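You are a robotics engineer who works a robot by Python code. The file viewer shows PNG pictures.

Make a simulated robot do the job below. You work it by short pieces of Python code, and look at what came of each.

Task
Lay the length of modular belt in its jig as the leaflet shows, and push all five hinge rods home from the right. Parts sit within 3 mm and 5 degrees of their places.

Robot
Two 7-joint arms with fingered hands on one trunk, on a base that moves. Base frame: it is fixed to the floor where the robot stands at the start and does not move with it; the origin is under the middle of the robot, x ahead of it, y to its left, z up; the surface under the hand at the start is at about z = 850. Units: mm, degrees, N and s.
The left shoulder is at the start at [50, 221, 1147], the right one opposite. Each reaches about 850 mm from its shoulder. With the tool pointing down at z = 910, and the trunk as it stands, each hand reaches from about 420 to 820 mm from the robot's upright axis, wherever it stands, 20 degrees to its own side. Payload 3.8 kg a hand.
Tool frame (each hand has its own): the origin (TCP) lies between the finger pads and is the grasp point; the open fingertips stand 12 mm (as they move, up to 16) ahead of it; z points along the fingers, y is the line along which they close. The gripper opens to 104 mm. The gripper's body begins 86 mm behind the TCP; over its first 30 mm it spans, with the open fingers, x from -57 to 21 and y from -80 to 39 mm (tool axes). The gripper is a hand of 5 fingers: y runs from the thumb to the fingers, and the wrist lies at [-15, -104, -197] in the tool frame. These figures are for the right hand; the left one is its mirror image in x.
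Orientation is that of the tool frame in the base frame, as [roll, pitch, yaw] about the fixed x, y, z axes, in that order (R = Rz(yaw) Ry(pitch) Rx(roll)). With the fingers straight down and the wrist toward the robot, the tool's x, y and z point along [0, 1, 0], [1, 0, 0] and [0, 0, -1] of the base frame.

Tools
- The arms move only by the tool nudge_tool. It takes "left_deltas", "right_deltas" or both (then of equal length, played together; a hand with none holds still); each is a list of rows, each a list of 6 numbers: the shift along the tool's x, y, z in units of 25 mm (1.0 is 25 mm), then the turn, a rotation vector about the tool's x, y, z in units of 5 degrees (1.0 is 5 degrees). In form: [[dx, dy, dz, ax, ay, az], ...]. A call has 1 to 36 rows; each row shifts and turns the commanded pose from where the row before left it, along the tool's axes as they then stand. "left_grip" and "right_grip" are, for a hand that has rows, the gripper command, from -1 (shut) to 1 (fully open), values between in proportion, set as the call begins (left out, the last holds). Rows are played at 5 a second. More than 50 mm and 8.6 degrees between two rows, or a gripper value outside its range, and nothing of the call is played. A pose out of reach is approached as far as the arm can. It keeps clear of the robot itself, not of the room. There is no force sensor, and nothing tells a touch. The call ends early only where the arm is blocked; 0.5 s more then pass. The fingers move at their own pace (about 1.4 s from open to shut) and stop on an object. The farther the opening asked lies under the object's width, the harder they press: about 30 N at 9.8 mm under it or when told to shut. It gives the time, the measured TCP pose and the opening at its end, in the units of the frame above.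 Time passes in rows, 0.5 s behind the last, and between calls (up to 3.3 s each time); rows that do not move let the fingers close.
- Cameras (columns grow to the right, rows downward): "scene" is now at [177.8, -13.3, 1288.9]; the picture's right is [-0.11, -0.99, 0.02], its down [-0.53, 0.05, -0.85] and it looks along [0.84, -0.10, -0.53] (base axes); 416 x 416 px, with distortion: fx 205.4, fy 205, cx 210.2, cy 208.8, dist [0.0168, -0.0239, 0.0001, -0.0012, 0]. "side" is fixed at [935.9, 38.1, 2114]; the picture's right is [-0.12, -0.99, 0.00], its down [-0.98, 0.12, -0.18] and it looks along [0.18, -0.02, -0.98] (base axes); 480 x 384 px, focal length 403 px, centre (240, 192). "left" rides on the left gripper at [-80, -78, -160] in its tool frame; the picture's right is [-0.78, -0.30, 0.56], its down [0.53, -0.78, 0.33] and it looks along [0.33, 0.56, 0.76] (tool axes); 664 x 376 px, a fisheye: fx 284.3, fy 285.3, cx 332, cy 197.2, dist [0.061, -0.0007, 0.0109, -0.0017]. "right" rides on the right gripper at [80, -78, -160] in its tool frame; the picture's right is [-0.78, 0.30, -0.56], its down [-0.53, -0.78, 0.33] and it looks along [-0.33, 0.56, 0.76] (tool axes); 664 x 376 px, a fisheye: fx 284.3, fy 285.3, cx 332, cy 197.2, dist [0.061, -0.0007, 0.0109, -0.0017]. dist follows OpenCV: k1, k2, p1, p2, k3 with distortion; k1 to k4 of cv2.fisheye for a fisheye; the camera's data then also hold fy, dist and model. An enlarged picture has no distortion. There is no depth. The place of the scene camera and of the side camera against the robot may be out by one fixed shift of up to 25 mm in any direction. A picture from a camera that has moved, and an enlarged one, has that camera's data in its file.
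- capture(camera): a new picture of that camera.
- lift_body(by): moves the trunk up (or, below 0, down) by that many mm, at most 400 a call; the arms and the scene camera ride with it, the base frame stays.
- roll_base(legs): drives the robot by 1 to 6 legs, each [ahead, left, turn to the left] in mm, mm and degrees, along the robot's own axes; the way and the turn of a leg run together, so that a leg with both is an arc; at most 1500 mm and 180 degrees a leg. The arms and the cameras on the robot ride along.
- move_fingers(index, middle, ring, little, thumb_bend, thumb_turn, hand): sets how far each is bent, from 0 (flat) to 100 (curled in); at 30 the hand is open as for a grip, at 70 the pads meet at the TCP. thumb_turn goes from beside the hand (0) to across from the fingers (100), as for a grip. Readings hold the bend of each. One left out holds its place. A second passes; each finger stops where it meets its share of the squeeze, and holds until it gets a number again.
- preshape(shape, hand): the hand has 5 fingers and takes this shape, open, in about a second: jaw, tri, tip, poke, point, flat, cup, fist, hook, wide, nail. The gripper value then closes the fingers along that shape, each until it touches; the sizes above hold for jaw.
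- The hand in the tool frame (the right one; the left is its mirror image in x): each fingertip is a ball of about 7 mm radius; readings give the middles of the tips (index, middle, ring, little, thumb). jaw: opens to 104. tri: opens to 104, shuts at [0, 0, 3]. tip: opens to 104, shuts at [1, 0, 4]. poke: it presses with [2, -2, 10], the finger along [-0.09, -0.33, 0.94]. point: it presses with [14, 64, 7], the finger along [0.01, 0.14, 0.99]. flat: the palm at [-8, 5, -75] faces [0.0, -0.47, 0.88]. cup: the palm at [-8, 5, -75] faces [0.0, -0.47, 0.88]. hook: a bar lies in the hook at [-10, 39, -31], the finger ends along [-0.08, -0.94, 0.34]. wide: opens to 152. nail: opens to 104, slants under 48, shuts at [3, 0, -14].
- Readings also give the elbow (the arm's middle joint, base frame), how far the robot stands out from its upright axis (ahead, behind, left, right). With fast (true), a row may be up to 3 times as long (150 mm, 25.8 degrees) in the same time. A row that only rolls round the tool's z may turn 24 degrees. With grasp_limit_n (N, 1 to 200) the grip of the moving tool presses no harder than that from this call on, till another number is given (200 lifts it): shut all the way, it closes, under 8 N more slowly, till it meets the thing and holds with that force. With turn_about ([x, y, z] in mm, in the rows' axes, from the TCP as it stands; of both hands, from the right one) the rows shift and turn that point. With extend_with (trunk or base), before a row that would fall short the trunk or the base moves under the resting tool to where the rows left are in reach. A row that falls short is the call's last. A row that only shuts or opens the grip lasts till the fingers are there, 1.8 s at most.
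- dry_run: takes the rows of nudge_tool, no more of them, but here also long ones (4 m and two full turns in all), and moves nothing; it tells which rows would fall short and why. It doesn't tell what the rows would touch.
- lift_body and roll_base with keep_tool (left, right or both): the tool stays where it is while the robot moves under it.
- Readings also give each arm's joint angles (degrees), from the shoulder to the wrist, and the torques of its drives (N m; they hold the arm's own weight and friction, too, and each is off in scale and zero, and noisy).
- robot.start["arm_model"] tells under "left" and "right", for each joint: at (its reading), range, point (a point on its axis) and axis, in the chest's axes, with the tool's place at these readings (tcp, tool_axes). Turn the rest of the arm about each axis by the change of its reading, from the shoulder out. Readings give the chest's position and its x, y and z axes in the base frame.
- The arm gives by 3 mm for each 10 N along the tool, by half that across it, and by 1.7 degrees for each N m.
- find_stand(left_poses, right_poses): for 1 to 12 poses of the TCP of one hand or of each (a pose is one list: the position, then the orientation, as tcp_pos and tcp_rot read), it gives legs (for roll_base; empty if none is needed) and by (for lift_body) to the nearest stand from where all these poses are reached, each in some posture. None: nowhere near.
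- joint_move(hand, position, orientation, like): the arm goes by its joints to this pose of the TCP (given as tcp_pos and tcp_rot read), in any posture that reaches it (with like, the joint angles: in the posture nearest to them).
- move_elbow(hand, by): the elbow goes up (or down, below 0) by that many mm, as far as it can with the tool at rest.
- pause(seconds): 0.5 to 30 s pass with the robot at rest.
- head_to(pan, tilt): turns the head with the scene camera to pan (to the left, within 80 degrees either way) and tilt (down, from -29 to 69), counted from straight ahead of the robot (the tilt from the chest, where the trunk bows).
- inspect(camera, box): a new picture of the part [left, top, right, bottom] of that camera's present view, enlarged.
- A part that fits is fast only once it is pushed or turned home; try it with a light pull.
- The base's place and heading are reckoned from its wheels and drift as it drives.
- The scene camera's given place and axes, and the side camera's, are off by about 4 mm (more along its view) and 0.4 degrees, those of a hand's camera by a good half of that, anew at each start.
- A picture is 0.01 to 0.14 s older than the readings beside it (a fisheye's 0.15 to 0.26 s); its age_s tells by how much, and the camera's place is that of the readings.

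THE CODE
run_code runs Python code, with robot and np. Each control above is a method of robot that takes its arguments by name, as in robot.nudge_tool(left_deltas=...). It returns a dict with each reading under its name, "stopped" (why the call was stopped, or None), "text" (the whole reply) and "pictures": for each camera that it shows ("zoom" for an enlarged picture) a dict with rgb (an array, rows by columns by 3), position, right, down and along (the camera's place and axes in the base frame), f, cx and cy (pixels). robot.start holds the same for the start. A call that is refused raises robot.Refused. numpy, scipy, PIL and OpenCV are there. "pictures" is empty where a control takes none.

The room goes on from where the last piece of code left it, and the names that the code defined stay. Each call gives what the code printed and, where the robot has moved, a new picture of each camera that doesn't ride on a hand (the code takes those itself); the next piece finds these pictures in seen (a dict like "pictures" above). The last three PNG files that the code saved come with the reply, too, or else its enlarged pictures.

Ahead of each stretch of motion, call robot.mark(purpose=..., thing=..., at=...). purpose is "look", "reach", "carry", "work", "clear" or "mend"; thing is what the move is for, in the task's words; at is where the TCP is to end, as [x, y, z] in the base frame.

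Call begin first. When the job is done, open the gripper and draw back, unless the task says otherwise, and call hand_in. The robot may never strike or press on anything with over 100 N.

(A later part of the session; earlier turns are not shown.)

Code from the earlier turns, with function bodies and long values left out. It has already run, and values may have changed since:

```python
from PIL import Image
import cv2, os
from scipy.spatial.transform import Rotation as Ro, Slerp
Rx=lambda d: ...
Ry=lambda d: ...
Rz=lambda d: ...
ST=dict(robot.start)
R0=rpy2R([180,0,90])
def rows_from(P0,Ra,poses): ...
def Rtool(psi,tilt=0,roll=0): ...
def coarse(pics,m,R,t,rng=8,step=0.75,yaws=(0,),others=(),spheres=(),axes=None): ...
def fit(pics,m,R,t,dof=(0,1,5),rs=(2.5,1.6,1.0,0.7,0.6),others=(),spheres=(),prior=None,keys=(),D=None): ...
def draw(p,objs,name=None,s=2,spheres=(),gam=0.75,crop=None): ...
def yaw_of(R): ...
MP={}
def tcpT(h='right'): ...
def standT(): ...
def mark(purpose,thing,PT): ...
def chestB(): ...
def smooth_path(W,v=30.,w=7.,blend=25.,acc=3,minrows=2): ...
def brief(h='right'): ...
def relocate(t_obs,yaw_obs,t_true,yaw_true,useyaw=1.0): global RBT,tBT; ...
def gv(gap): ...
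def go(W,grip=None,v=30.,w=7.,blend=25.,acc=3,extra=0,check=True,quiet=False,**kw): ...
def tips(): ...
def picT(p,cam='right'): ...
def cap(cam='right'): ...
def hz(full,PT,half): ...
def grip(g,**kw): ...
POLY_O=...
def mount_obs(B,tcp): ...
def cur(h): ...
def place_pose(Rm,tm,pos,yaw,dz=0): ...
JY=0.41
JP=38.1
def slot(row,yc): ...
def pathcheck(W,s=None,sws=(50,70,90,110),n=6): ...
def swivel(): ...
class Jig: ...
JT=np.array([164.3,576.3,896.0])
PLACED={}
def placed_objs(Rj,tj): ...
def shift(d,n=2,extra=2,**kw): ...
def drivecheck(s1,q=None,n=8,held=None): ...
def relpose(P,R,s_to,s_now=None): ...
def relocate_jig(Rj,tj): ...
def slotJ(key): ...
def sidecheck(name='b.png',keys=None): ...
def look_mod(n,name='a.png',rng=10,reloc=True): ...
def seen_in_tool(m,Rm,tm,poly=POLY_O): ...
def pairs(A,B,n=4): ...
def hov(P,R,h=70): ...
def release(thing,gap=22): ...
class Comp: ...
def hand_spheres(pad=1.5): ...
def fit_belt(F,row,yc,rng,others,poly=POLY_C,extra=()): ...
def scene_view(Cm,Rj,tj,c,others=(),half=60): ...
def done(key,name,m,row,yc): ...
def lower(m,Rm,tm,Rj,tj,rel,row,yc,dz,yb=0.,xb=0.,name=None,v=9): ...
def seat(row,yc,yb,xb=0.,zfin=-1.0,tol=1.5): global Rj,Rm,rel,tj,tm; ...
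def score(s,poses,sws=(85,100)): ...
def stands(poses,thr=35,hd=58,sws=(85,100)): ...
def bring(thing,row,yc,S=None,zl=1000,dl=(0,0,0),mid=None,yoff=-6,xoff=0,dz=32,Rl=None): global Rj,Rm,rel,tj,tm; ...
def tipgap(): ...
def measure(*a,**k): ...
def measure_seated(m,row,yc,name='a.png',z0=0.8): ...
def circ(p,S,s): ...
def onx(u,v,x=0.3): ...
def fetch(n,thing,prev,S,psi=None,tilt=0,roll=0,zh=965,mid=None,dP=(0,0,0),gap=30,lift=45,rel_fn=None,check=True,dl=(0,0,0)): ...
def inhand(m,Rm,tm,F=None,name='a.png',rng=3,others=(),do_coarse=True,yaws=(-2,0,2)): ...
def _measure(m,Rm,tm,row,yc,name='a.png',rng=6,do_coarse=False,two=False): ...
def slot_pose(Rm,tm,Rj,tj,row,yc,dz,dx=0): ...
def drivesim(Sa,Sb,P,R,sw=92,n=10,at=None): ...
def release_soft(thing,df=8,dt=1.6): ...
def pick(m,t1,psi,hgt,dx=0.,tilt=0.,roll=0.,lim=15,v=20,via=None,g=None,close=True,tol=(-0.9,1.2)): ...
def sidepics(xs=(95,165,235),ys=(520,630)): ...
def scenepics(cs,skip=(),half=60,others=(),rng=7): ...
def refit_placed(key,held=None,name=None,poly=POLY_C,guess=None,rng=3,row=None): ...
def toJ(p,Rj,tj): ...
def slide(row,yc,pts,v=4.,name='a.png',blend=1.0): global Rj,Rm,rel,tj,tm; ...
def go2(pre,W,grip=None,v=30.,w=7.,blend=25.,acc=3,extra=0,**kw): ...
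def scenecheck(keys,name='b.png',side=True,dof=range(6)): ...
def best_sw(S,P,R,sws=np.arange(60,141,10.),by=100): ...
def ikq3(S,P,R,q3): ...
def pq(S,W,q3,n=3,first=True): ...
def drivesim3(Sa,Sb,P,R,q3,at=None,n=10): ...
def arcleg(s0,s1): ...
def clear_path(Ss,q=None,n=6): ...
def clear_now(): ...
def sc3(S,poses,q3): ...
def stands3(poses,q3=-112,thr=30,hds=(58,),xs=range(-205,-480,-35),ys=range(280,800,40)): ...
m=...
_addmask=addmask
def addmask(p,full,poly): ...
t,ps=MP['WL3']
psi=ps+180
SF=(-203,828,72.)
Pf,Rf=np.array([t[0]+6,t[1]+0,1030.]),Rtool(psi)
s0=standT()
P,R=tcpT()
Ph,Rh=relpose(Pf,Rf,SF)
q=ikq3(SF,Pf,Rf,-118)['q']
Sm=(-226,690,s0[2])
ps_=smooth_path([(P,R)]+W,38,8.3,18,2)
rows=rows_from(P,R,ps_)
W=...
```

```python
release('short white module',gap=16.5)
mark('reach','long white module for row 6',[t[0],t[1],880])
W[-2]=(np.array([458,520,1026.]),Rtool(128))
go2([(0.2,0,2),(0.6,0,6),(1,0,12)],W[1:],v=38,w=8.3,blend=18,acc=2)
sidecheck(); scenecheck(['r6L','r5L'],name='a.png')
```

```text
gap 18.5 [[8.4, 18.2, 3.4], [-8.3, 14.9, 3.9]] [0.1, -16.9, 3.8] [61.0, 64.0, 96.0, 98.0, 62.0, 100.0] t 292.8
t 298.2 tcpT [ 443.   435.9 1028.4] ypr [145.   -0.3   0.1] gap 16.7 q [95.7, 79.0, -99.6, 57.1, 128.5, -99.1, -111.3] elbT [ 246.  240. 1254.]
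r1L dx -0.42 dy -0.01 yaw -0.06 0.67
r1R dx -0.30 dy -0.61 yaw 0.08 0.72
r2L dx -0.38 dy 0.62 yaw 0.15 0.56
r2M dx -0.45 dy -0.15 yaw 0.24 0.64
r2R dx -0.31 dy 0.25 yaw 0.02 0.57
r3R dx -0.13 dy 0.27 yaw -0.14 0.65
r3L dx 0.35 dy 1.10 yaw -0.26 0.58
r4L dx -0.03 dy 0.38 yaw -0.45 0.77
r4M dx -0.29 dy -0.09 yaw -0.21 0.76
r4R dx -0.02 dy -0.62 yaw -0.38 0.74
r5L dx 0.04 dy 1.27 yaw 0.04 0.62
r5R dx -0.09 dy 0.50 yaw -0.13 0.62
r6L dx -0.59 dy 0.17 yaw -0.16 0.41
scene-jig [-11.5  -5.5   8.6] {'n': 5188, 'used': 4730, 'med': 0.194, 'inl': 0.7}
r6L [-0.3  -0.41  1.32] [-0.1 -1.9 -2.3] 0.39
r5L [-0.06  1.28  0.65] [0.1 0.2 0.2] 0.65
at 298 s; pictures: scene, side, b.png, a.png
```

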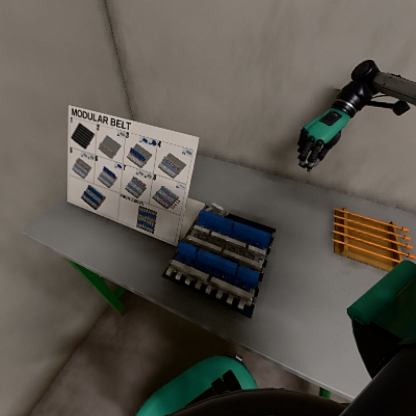

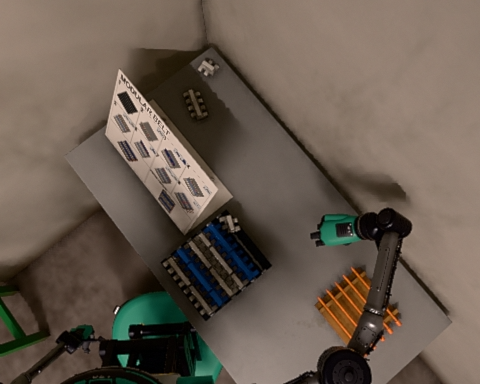

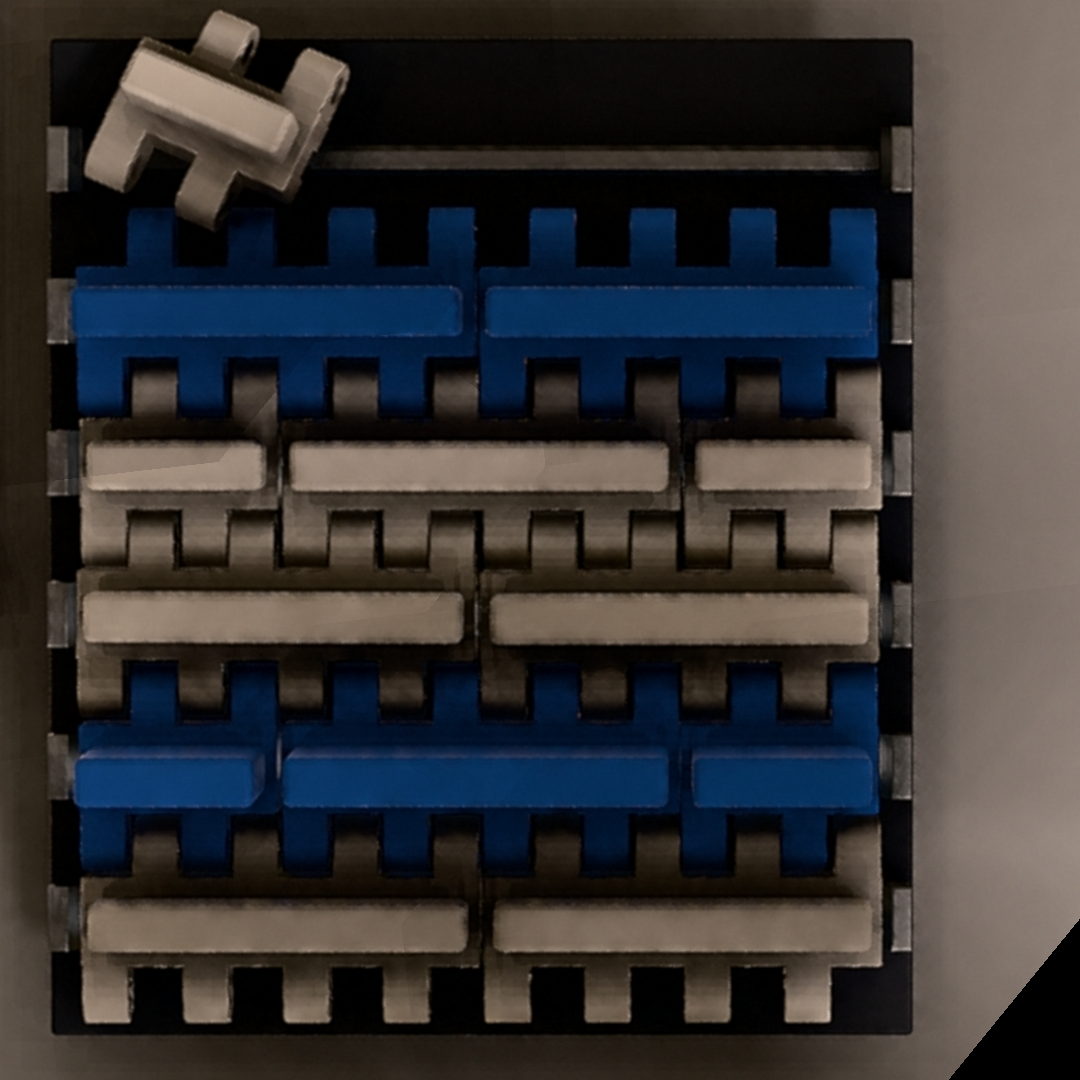

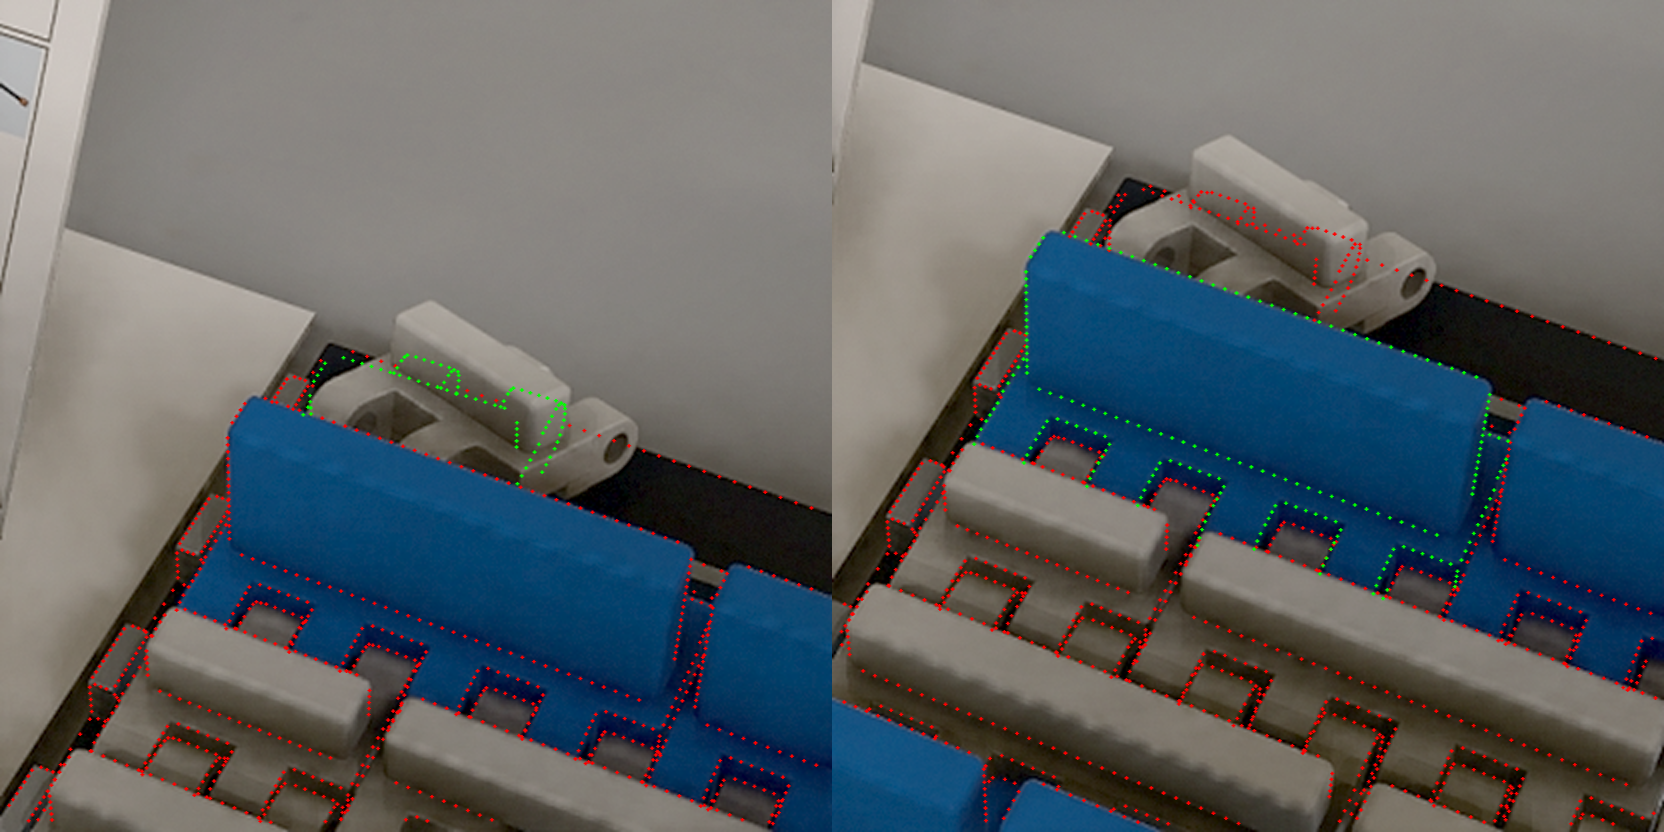

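```python
mm=PLACED.pop('r6L')[0]; Cm=Comp(list(PLACED.values())); oth=[(Cm,np.eye(3),np.zeros(3))]
g=np.array([106,66.5,2.]); Rg=Rz(-28)@Ry(6)
sp=sidepics((255,),(640,)); sc=scenepics([g+[0,0,12]],others=[(mm,Rg,g)])
R1,t2=coarse(sp,mm,Rg,g,rng=4,step=.5,yaws=(-4,-2,0,2,4),others=oth)
R1,t2,info=fit(sp+sc,mm,R1,t2,dof=range(6),rs=(3,2,1.4,1,.7,.6,.5),others=oth); print(t2.round(2),Ro.from_matrix(R1).as_euler('ZYX',degrees=True).round(1),info)
a=draw(sp[0],oth+[(mm,R1,t2)],None,900/sp[0]['rgb'].shape[0],gam=.6); b=draw(sc[0],oth+[(mm,R1,t2)],None,900/416,gam=.6)
Image.fromarray(np.concatenate([a[:898],b[:898]],1)).save('a.png')
RW,tW=Rz(JY)@R1,JT+Rz(JY)@t2; print(tW)
```

```text
scene-jig [-11.5  -5.5   8.6] {'n': 3910, 'used': 3618, 'med': 0.187, 'inl': 0.72}
[103.64  65.55   6.41] [-25.   10.8  -7.8] {'n': 381, 'used': 371, 'med': 0.147, 'inl': 0.81}
[267.47 642.59 902.41]
at 298 s; pictures: none, as the robot has not moved
```

```python
Image.fromarray(np.concatenate([a[:898],b[:897+1]],1)[:, :-1]).save('e.png')
for yaw,pit,rol in ((-25,10.8,-7.8),(-15,6,0),(-10,6,0),(-15,4,8),(-20,5,12),(-5,6,0)):
    Rt=Rtool(yaw,pit,rol); c=tW+RW@[0,0,23]; Pt=c-Rt@[0,0,3.5]
    e=ikq3(standT(),Pt,Rt,-110); print(yaw,pit,rol,Pt.round(1),e['q'].round(0),round(e['dl']))
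```

```text
-25 10.8 -7.8 [273.4 643.8 928.2] [  94.   52. -110.  100.   71.  -93.  127.] -24
-15 6 0 [273.  643.6 928.3] [  94.   57. -111.  110.   58.  -90.  129.] 13
-10 6 0 [273.  643.6 928.3] [  92.   58. -110.  112.   56.  -88.  124.] 20
-15 4 8 [272.8 643.1 928.2] [  90.   61. -109.  116.   49.  -88.  136.] 27
-20 5 12 [272.7 642.9 928.2] [  90.   62. -110.  118.   48.  -88.  143.] 24
-5 6 0 [273.  643.6 928.3] [  93.   60. -110.  113.   54.  -86.  120.] 27
at 298 s; pictures: none, as the robot has not moved
```

```python
Rg=Rtool(-4,7,-2); c=tW+RW@[0,0,23.3-0.6]; Pg=c-Rg@[0,0,3.5]; print(Pg)
W=[(np.array([458,520,1024.]),Rtool(125)),(np.array([455,615,1015.]),Rtool(98)),(np.array([385,645,1003.]),Rtool(62,2)),(np.array([300,632,988.]),Rtool(24,5)),(Pg+[5,-3,38],Rtool(0,7,-2)),(Pg+[3,0,24],Rg)]
pq(standT(),W[3:]+[(Pg,Rg)],-105,n=2)
mark('mend','short white module for row 6',Pg)
go(W,grip=gv(28),v=38,w=8.3,blend=16,extra=3); clear_now()
PLACED['r6L']=(mm,R1,t2.copy())
Rr,tr,inf,Rj,tj=refit_placed('r6L',None,'a.png',poly=POLY_O,rng=2)
```

```text
[273.02 643.74 927.97]
   [300. 632. 988.]   24 [  96.   75. -104.  120.   53.  -74.   84.] sw 95 jm 24 leaf 51 wall 270 E [ 255.  260. 1252.]
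   [289. 636. 977.]   12 [  95.   69. -104.  118.   54.  -82.   97.] sw 96 jm 26 leaf 43 wall 285 E [ 261.  289. 1251.]
   [278. 641. 966.]    0 [  94.   63. -105.  115.   57.  -89.  110.] sw 97 jm 26 leaf 35 wall 289 E [ 264.  319. 1249.]
   [277. 642. 959.]   -2 [  93.   62. -105.  114.   57.  -89.  112.] sw 97 jm 26 leaf 33 wall 289 E [ 264.  324. 1246.]
   [276. 644. 952.]   -4 [  91.   61. -104.  113.   56.  -90.  114.] sw 97 jm 25 leaf 31 wall 289 E [ 264.  329. 1242.]
   [275. 644. 940.]   -4 [  91.   60. -106.  112.   56.  -88.  115.] sw 98 jm 27 leaf 29 wall 289 E [ 264.  333. 1241.]
   [273. 644. 928.]   -4 [  89.   60. -106.  112.   54.  -88.  116.] sw 98 jm 27 leaf 25 wall 289 E [ 264.  335. 1235.]
t 303.1 tcpT [276.3 645.  951.5] ypr [-3.9  6.8 -1.9] gap 28.2 q [97.0, 59.7, -110.7, 112.3, 58.2, -87.4, 115.3] elbT [ 261.  333. 1256.]
now: leaflet 32 (pt 22) wall 292 swivel 100
r6L [ 7.9  -9.19  7.08] [-25.   10.8  -8.2] {'n': 94, 'used': 94, 'med': 0.086, 'inl': 0.85} jig [ 0.8 -0.6  0.7] 0.67
at 303 s; pictures: scene, side, a.png
```

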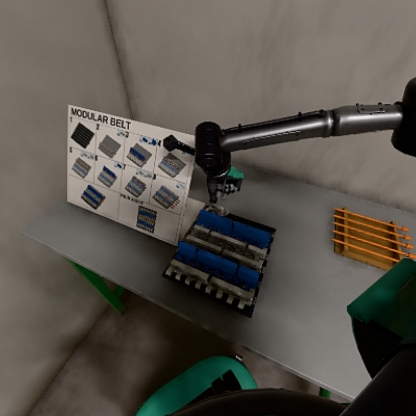

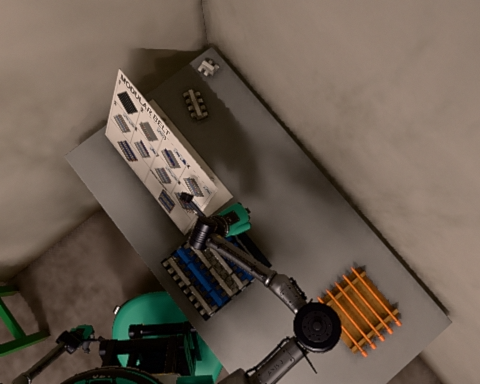

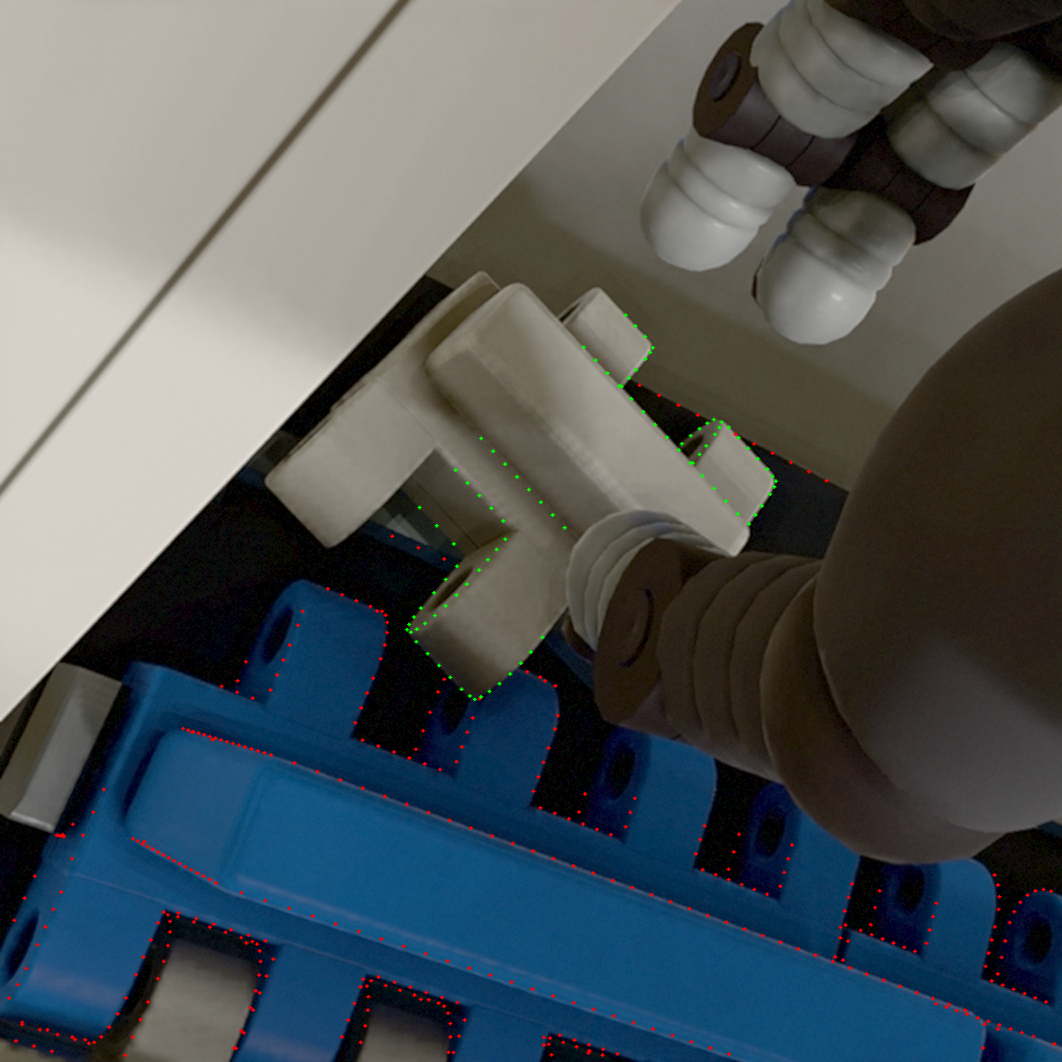

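```python
def addmask(p,full,poly):
    p=_addmask(p,full,poly)
    if p is full: return p
    h,w=p['rgb'].shape[:2]; u,v=np.meshgrid(np.arange(0,w,4)+2.,np.arange(0,h,4)+2.)
    d=((u-p['cx'])/p['f'])[...,None]*p['right']+((v-p['cy'])/p['f'])[...,None]*p['down']+p['along']
    n=np.array([269.,0,-153.]); n/=np.linalg.norm(n); s=((np.array([135,0,850.])-p['position'])@n)/(d@n); X=p['position']+s[...,None]*d
    k=(s>0)&(X[...,1]>709)&(X[...,1]<1134)&(X[...,2]>850)&(X[...,2]<1122)
    p['mask']=p['mask']|(cv2.resize(k.astype(np.uint8),(w,h),interpolation=cv2.INTER_NEAREST)>0); return p
tr=0.5*(tr+t2); RW,tW=Rj@Rr,tj+Rj@tr; c=tW+RW@[0,0,23.1]; Pg=c-Rg@[0,-0.8,3.5]; print(Pg)
go([(Pg+[0.8,0,6],Rg),(Pg,Rg)],v=8,blend=3,acc=2,extra=2); clear_now()
F=cap(); P,R=tcpT(); p=addmask(hz(F,tW+[0,0,14],45),F,POLY_O); R3,t3,inf=fit([p],mm,RW,tW,dof=(0,1,2),rs=(2,1.4,1,.7,.5)); print((t3-tW).round(1),inf,'tips in module',((tips()-t3)@R3)[[0,1,4]].round(1))
draw(p,[(mm,R3,t3)],'a.png',1.5,gam=.6)
```

```text
[274.61 643.39 928.91]
t 304.6 tcpT [273.5 643.5 928.9] ypr [-3.8  7.2 -2.2] gap 28.2 q [94.3, 59.0, -111.4, 111.2, 56.5, -85.4, 116.4] elbT [ 262.  337. 1249.]
now: leaflet 24 (pt 20) wall 292 swivel 100
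[-1.   0.7 -0.3] {'n': 112, 'used': 102, 'med': 0.1, 'inl': 0.85} tips in module [[ 17.5  14.3  25. ]
 [ 22.5  -1.1  24.7]
 [-19.6  -7.9  21.2]]
at 305 s; pictures: scene, side, a.png
```

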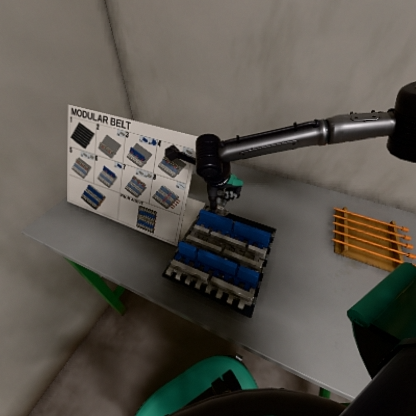

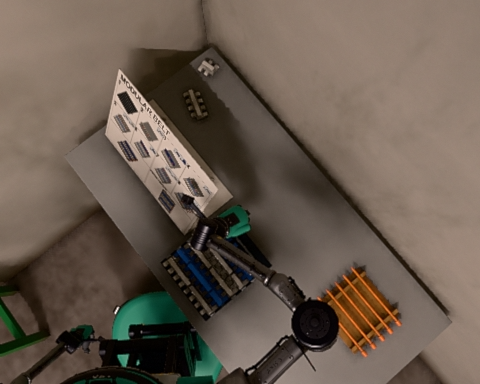

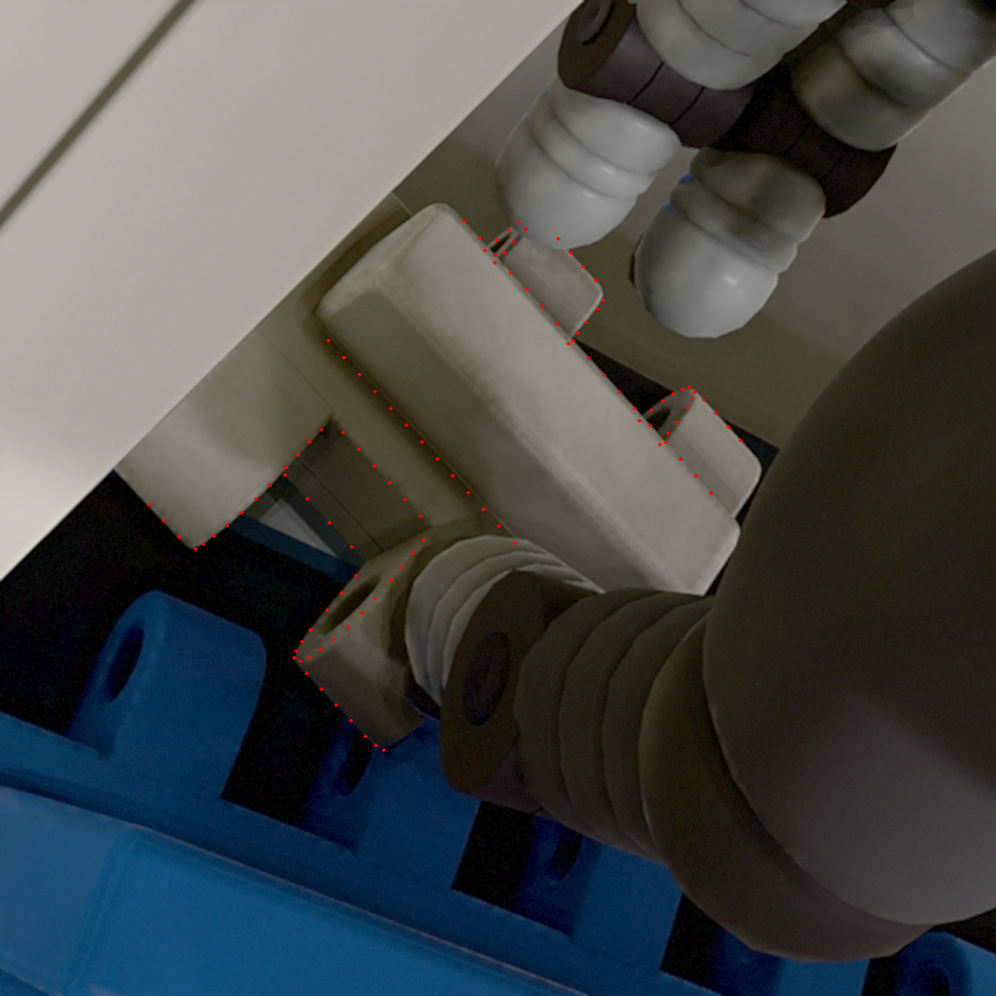

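```python
PLACED.pop('r6L'); m=mm
grip(-1,grasp_limit_n=15); print(tipgap())
P,R=tcpT(); Rm,tm=R.T@(Rz(8)@R3),R.T@(t3-P)
Rm,tm,p=inhand(m,Rm,tm,yaws=range(-10,15,2),others=[(Comp(list(PLACED.values())),Rz(JY),JT)])
```

```text
gap 8.5 [[8.9, 12.1, 4.2], [-8.6, 10.4, 3.4]] [-0.2, -11.7, 2.8] [66.0, 67.0, 95.0, 97.0, 67.0, 100.0] t 305.9
22.95
in hand: t [ 4.73 -2.92 24.48] rot(world-ish ypr) [-4.73  2.08  3.02] {'n': 107, 'used': 95, 'med': 0.112, 'inl': 0.77}
at 306 s; pictures: scene, side, a.png
```

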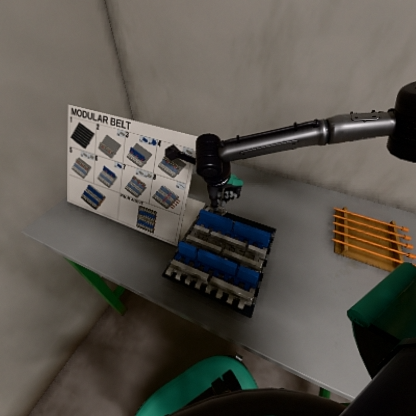

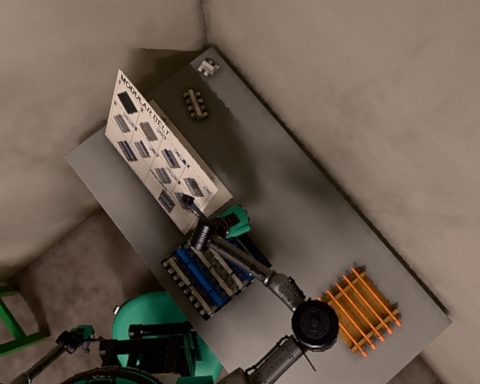

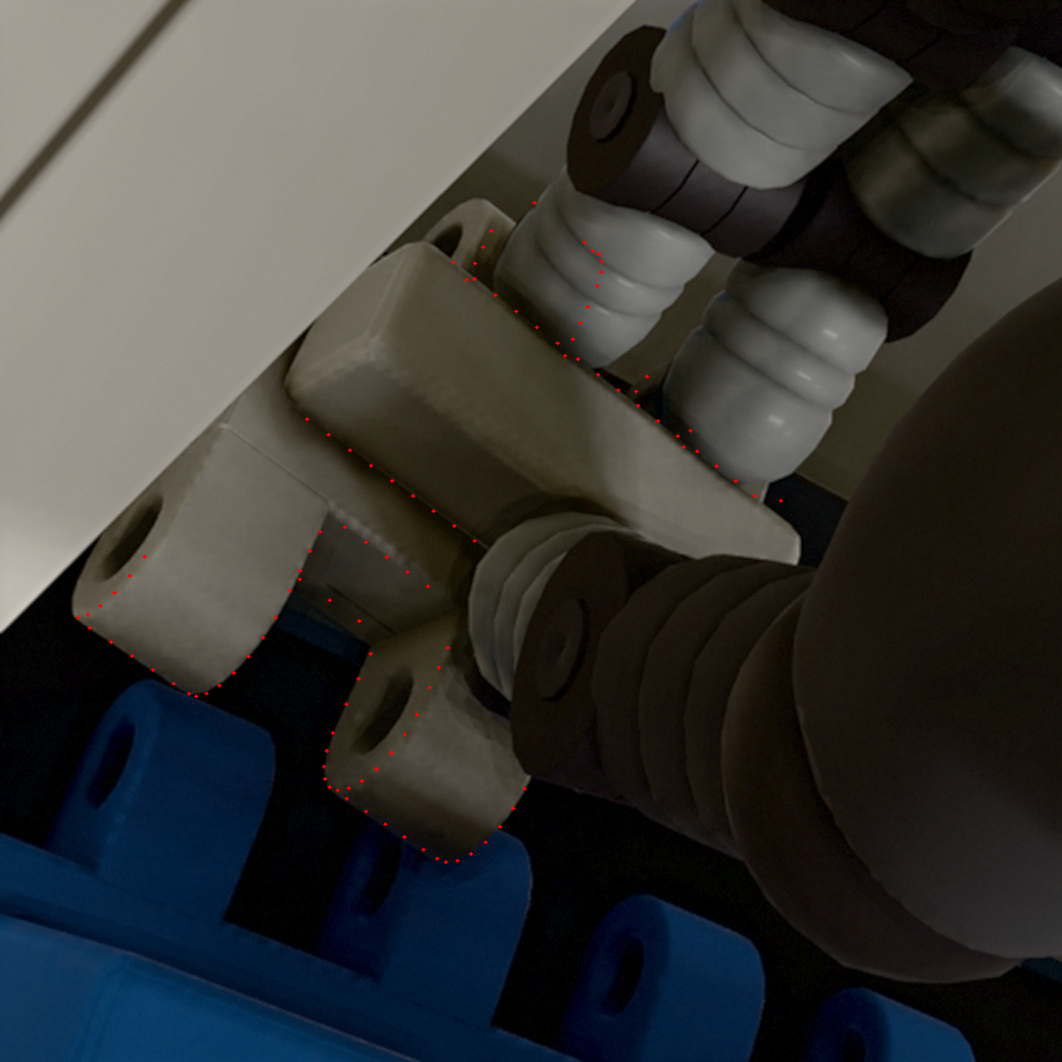

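```python
Rm=R0.T@Rz(-4.7)@Ry(1.8)@Rx(1.5); tm=np.array([3.2,-1.4,27.3]); RH=[]; PB=2.0; P,R=tcpT()
Pp,Rp=slot_pose(Rm,tm,Rz(JY),JT+[0.8,-0.6,0.7],6,75,19.5,1.5)
go([(P+[1,0,13],R),(Pp,Rp)],v=9,w=4,blend=4,acc=2,extra=3); clear_now()
Rm,tm,Rj,tj,rel=measure(m,Rm,tm,6,75,rng=4,do_coarse=True,two=True)
```

```text
t 307.9 tcpT [261.4 649.  943.2] ypr [ 4.9  0.1 -1.5] gap 8.4 q [95.8, 58.9, -113.8, 117.6, 47.5, -86.8, 116.0] elbT [ 260.  337. 1253.]
now: leaflet 31 (pt 22) wall 291 swivel 102
in hand: t [ 3.21 -2.46 26.75] rot(world-ish ypr) [-4.05  6.47  1.41] {'n': 152, 'used': 147, 'med': 0.133, 'inl': 0.79}
  two views: moved [-0.51  0.12  1.67] 0.68 {'n': 221, 'used': 212, 'med': 0.152, 'inl': 0.75}
jig [-1.35  0.59  1.06] [ 0.31 -0.01 -0.1 ] {'n': 3180, 'used': 2734, 'med': 0.162, 'inl': 0.62} 
  module-slot [ 0.36 -1.07 21.08] ypr [ 0.13  6.28 -1.3 ]
at 308 s; pictures: scene, side, a.png
```

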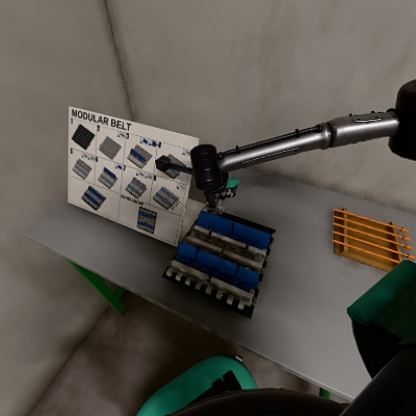

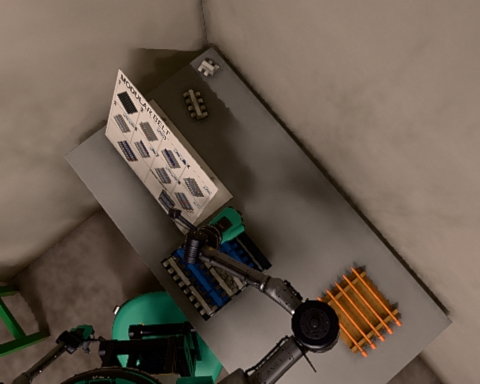

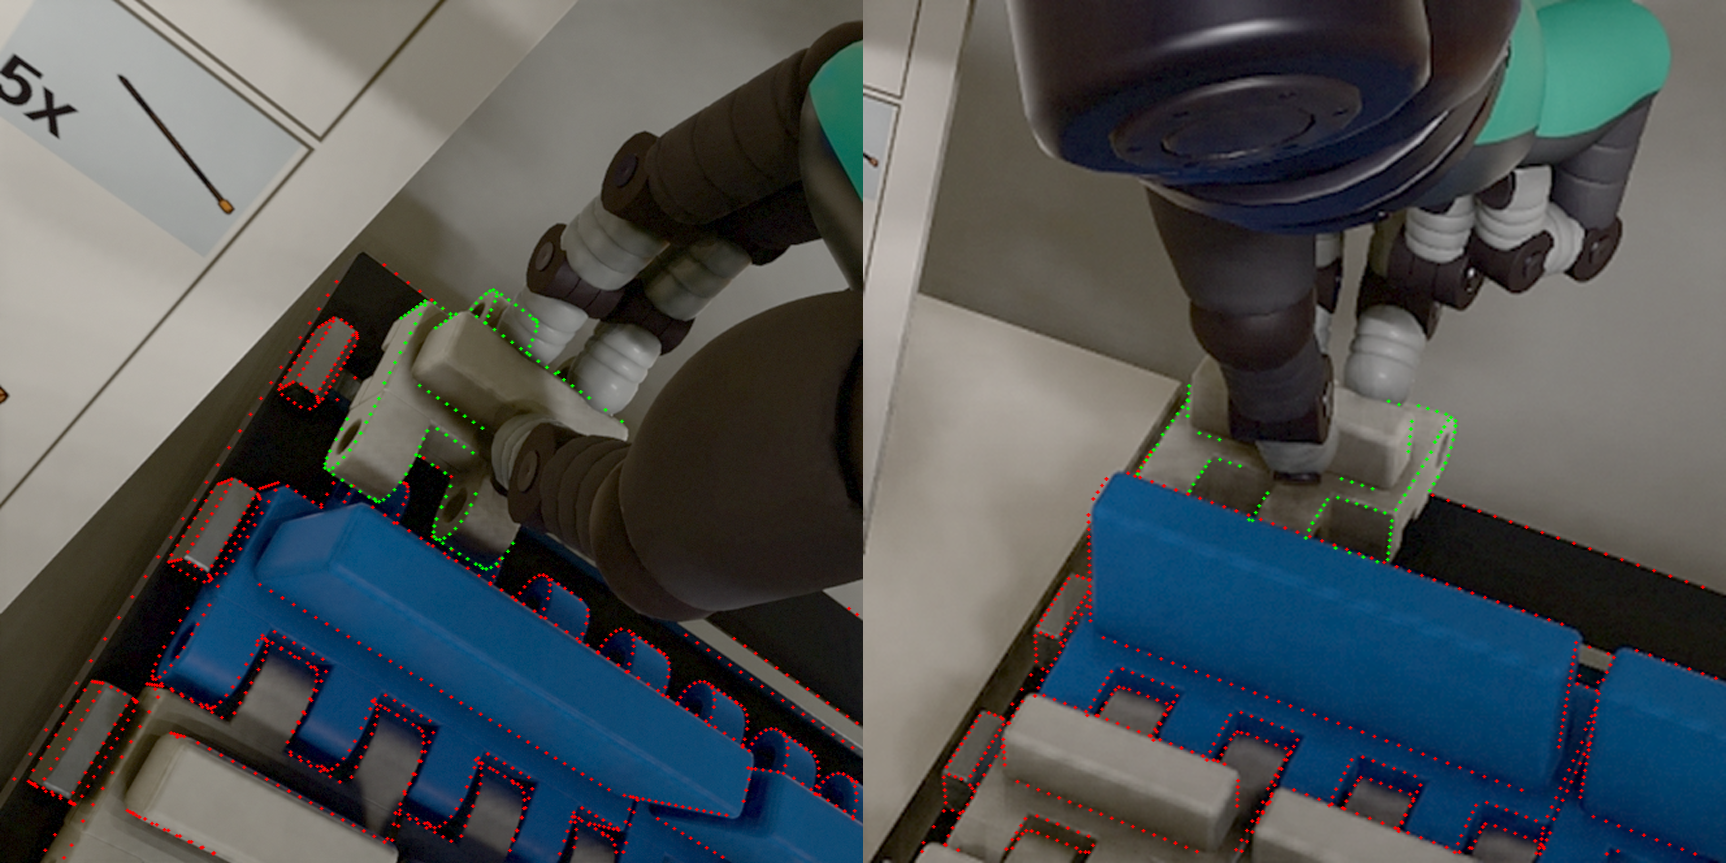

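```python
def pinch_pose(Rm,tm,Rj,tj,row,yc,th,tool_pitch,dz=0.,dx=0.,roll=0.):
    "TCP pose with the module pitched th about its back knuckle axis (raised dz), the tool pitched tool_pitch"
    pt=np.array([0,0.5*(0.5*(ST['right_fingertips'][0][1]+ST['right_fingertips'][1][1])+ST['right_fingertips'][4][1]),3.3]); pm=Rm.T@(pt-tm)
    k=np.array([19.45,0,6.5]); pw=tj+Rj@(np.array([(row-3.5)*JP+dx,yc,0.6+dz])+k+Ry(th)@(pm-k))
    e=Ro.from_matrix(R0@Rm).as_euler('ZYX',degrees=True); R=Rj@Ry(tool_pitch+e[1])@Rx(roll)@Rm.T
    return pw-R@pt,R
relocate_jig(Rj,tj); Rj2=Rz(0.5*(JY-yaw_of(Rj)))@Rj; tj2=np.array([JT[0],JT[1],tj[2]])
e=Ro.from_matrix(R0@Rm).as_euler('ZYX',degrees=True); print(e,tm)
W=[pinch_pose(Rm,tm,Rj2,tj2,6,75.9,e[1]+1,1,dz=14.5),pinch_pose(Rm,tm,Rj2,tj2,6,75.9,e[1]+2,2,dz=0.3),pinch_pose(Rm,tm,Rj2,tj2,6,75.8,3.5,3.5,dz=-0.8)]
for w_ in W: print(w_[0].round(1),Ro.from_matrix(w_[1]@R0.T).as_euler('ZYX',degrees=True).round(1))
go(W,v=4,w=2,blend=0.8,acc=1.6,extra=3); clear_now()
Rm,tm,Rj,tj,rel=measure(m,Rm,tm,6,75,rng=4,two=True)
```

```text
[-4.33  6.25  0.12] [ 3.33 -2.96 25.07]
[262.1 649.8 939.6] [ 4.7  1.  -0.1]
[262.4 649.8 925.7] [ 4.7  2.  -0.1]
[261.1 649.7 923.1] [4.7 3.5 0. ]
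t 310.0 tcpT [263.6 649.6 923.7] ypr [4.8 3.5 0.2] gap 8.3 q [93.4, 59.6, -113.3, 115.5, 48.3, -82.1, 115.6] elbT [ 266.  334. 1246.]
now: leaflet 32 (pt 22) wall 290 swivel 102
in hand: t [ 2.04 -0.25 26.29] rot(world-ish ypr) [-4.21  1.43 -0.01] {'n': 127, 'used': 111, 'med': 0.104, 'inl': 0.83}
  two views: moved [-0.18  0.16  1.26] 0.7 {'n': 148, 'used': 144, 'med': 0.134, 'inl': 0.8}
jig [ 1.63 -1.08  0.11] [ 0.35 -0.08 -0.01] {'n': 3121, 'used': 2688, 'med': 0.173, 'inl': 0.61} 
  module-slot [0.61 0.93 2.51] ypr [ 0.52  4.09 -0.74]
at 310 s; pictures: scene, side, a.png
```

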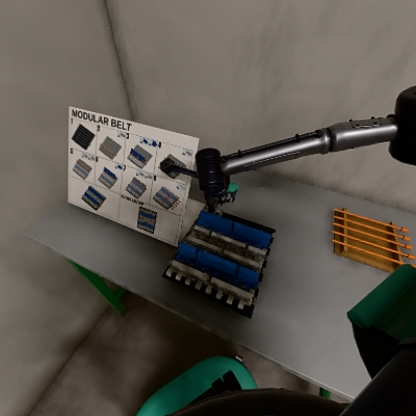

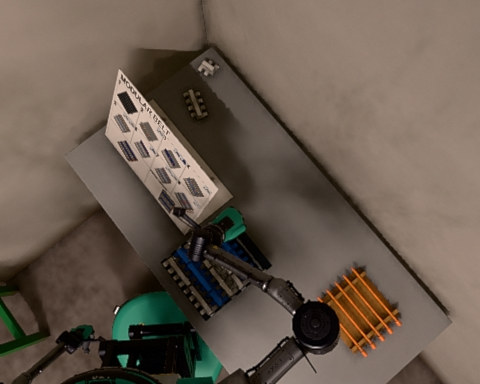

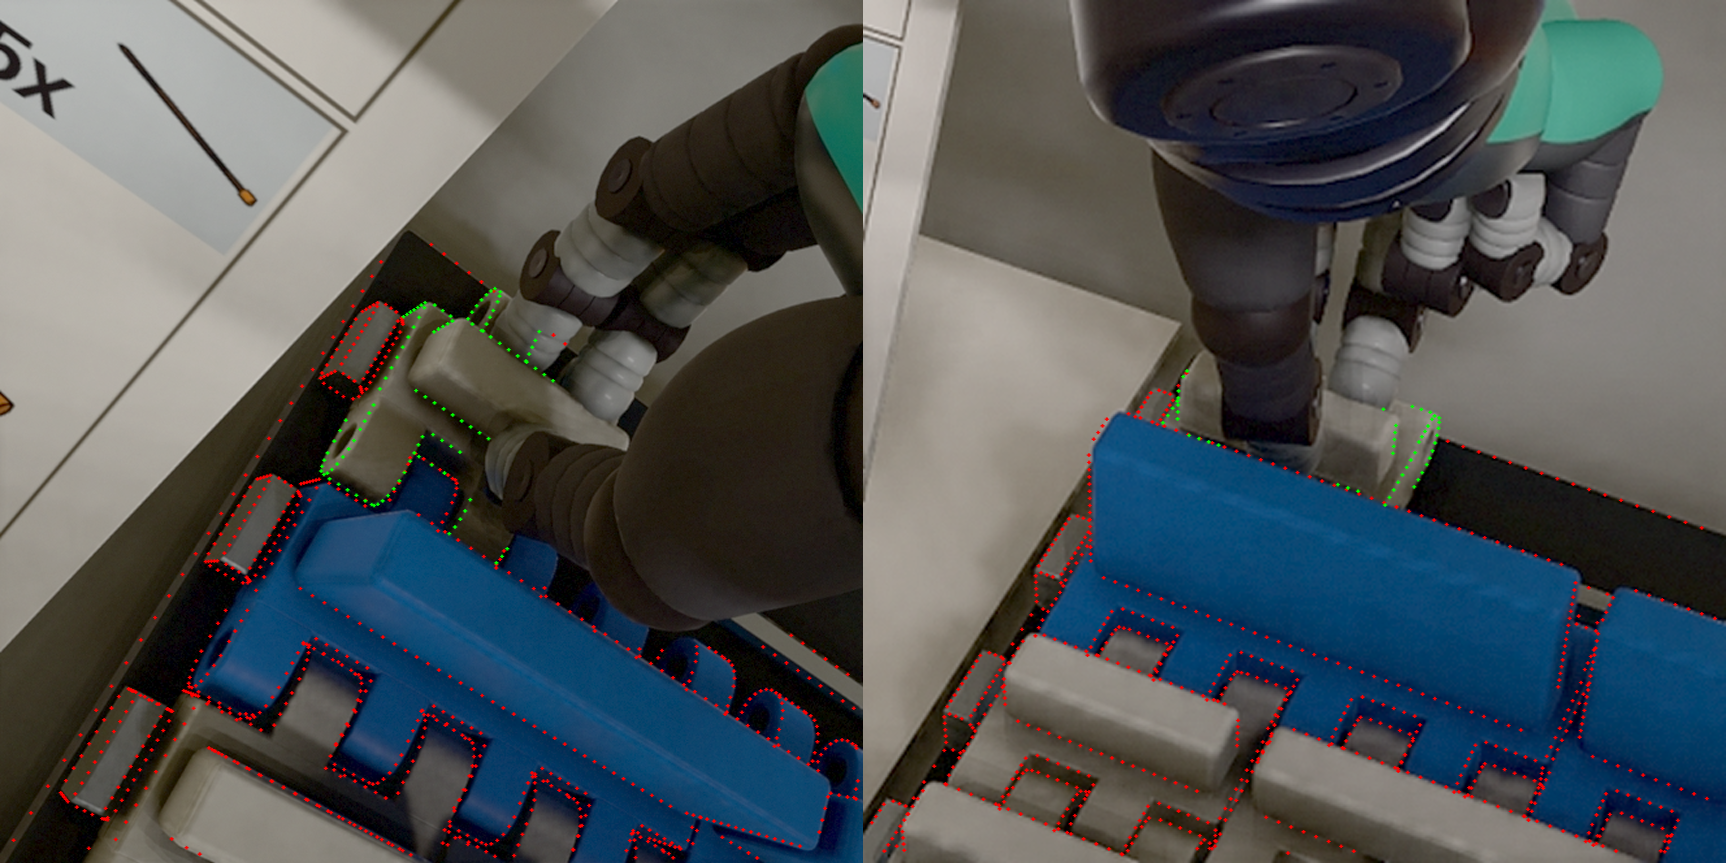

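```python
PLACED['r6L']=(m,np.eye(3),np.array([95.25+0.2,75.9,0.6])); relocate_jig(Rj,tj)
release('short white module',gap=19.5)
Rr,tr,inf,Rj,tj=refit_placed('r6L',None,'a.png',rng=1.5)
print('tips in slot frame',((tips()-tj)@Rj-[95.25,75,0])[[0,1,4]].round(1))
```

```text
gap 20.3 [[9.0, 15.6, 4.1], [-9.6, 15.4, 3.4]] [-0.8, -16.8, 1.5] [63.0, 65.0, 100.0, 100.0, 62.0, 100.0] t 311.3
r6L [ 0.95  0.03 -0.73] [-0.4 -0.1 -0.9] {'n': 128, 'used': 121, 'med': 0.093, 'inl': 0.85} jig [-0.2  0.8  1.8] 0.62
tips in slot frame [[ 18.    8.3  21.6]
 [ 19.3 -10.2  22.2]
 [-13.3  -4.   26.2]]
at 311 s; pictures: scene, side, a.png
```

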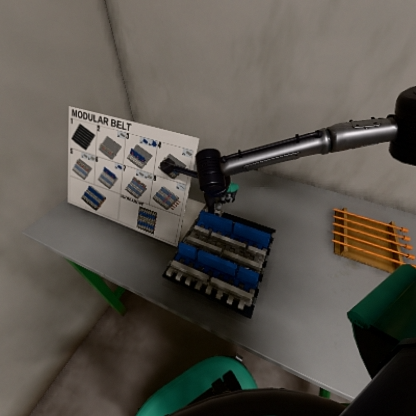

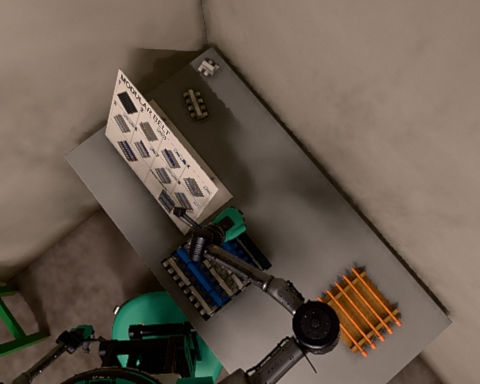

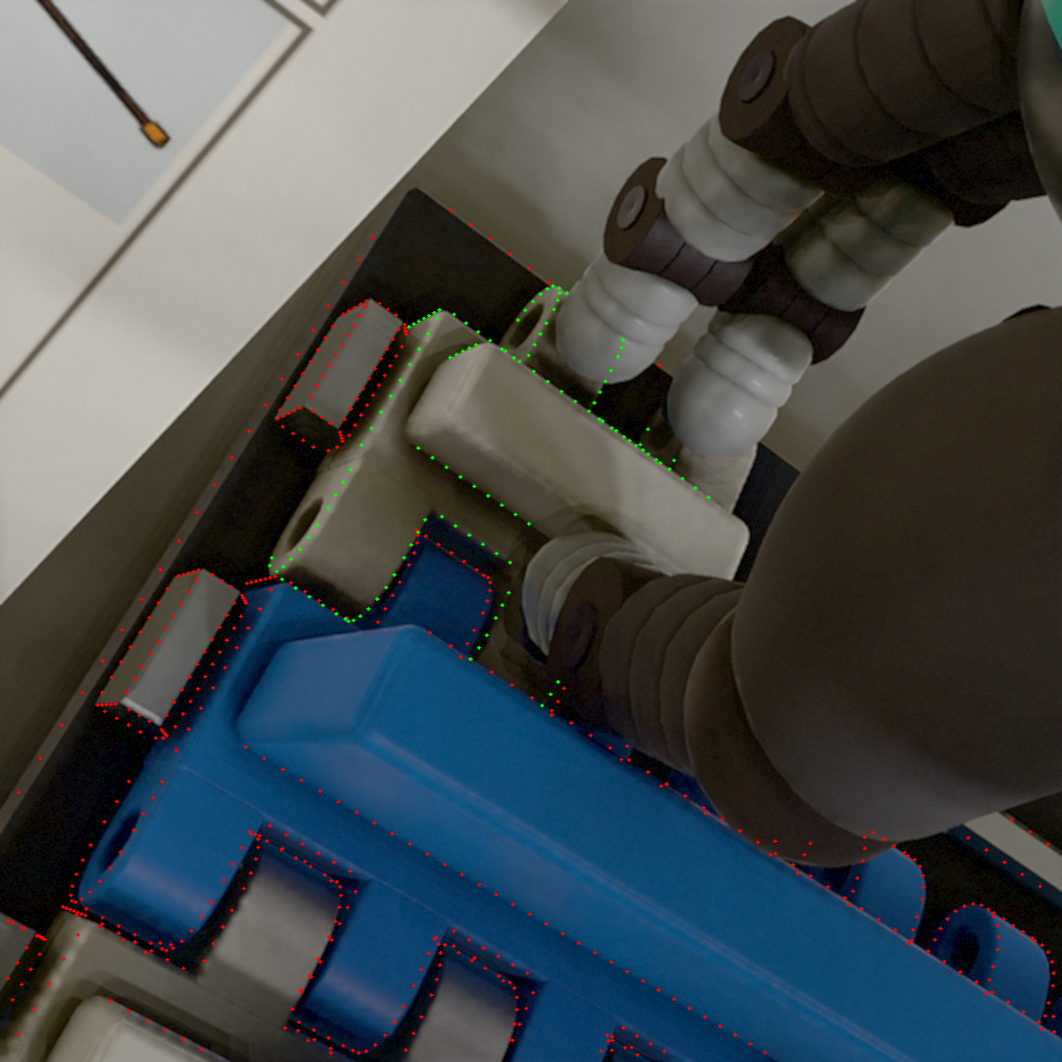

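```python
P,R=tcpT()
go2([(-0.8,0,1.5),(-2,0,5),(-2.8,0,11)],[(P+[-2,0,22],R),(P+[2,-3,48],R)],v=20,blend=5,acc=1.5,extra=2)
Rr,tr,inf,Rj,tj=refit_placed('r6L',None,'a.png',rng=2,poly=POLY_O)
```

```text
t 313.2 tcpT [261.7 646.8 971.7] ypr [4.8 3.6 0.2] gap 18.8 q [99.0, 62.7, -111.5, 119.2, 52.8, -86.0, 112.1] elbT [ 263.  317. 1264.]
r6L [ 0.74  0.51 -0.37] [-0.1 -0.  -0.1] {'n': 204, 'used': 203, 'med': 0.135, 'inl': 0.86} jig [-1.9  0.4  1.5] 0.63
at 313 s; pictures: scene, side, a.png
```

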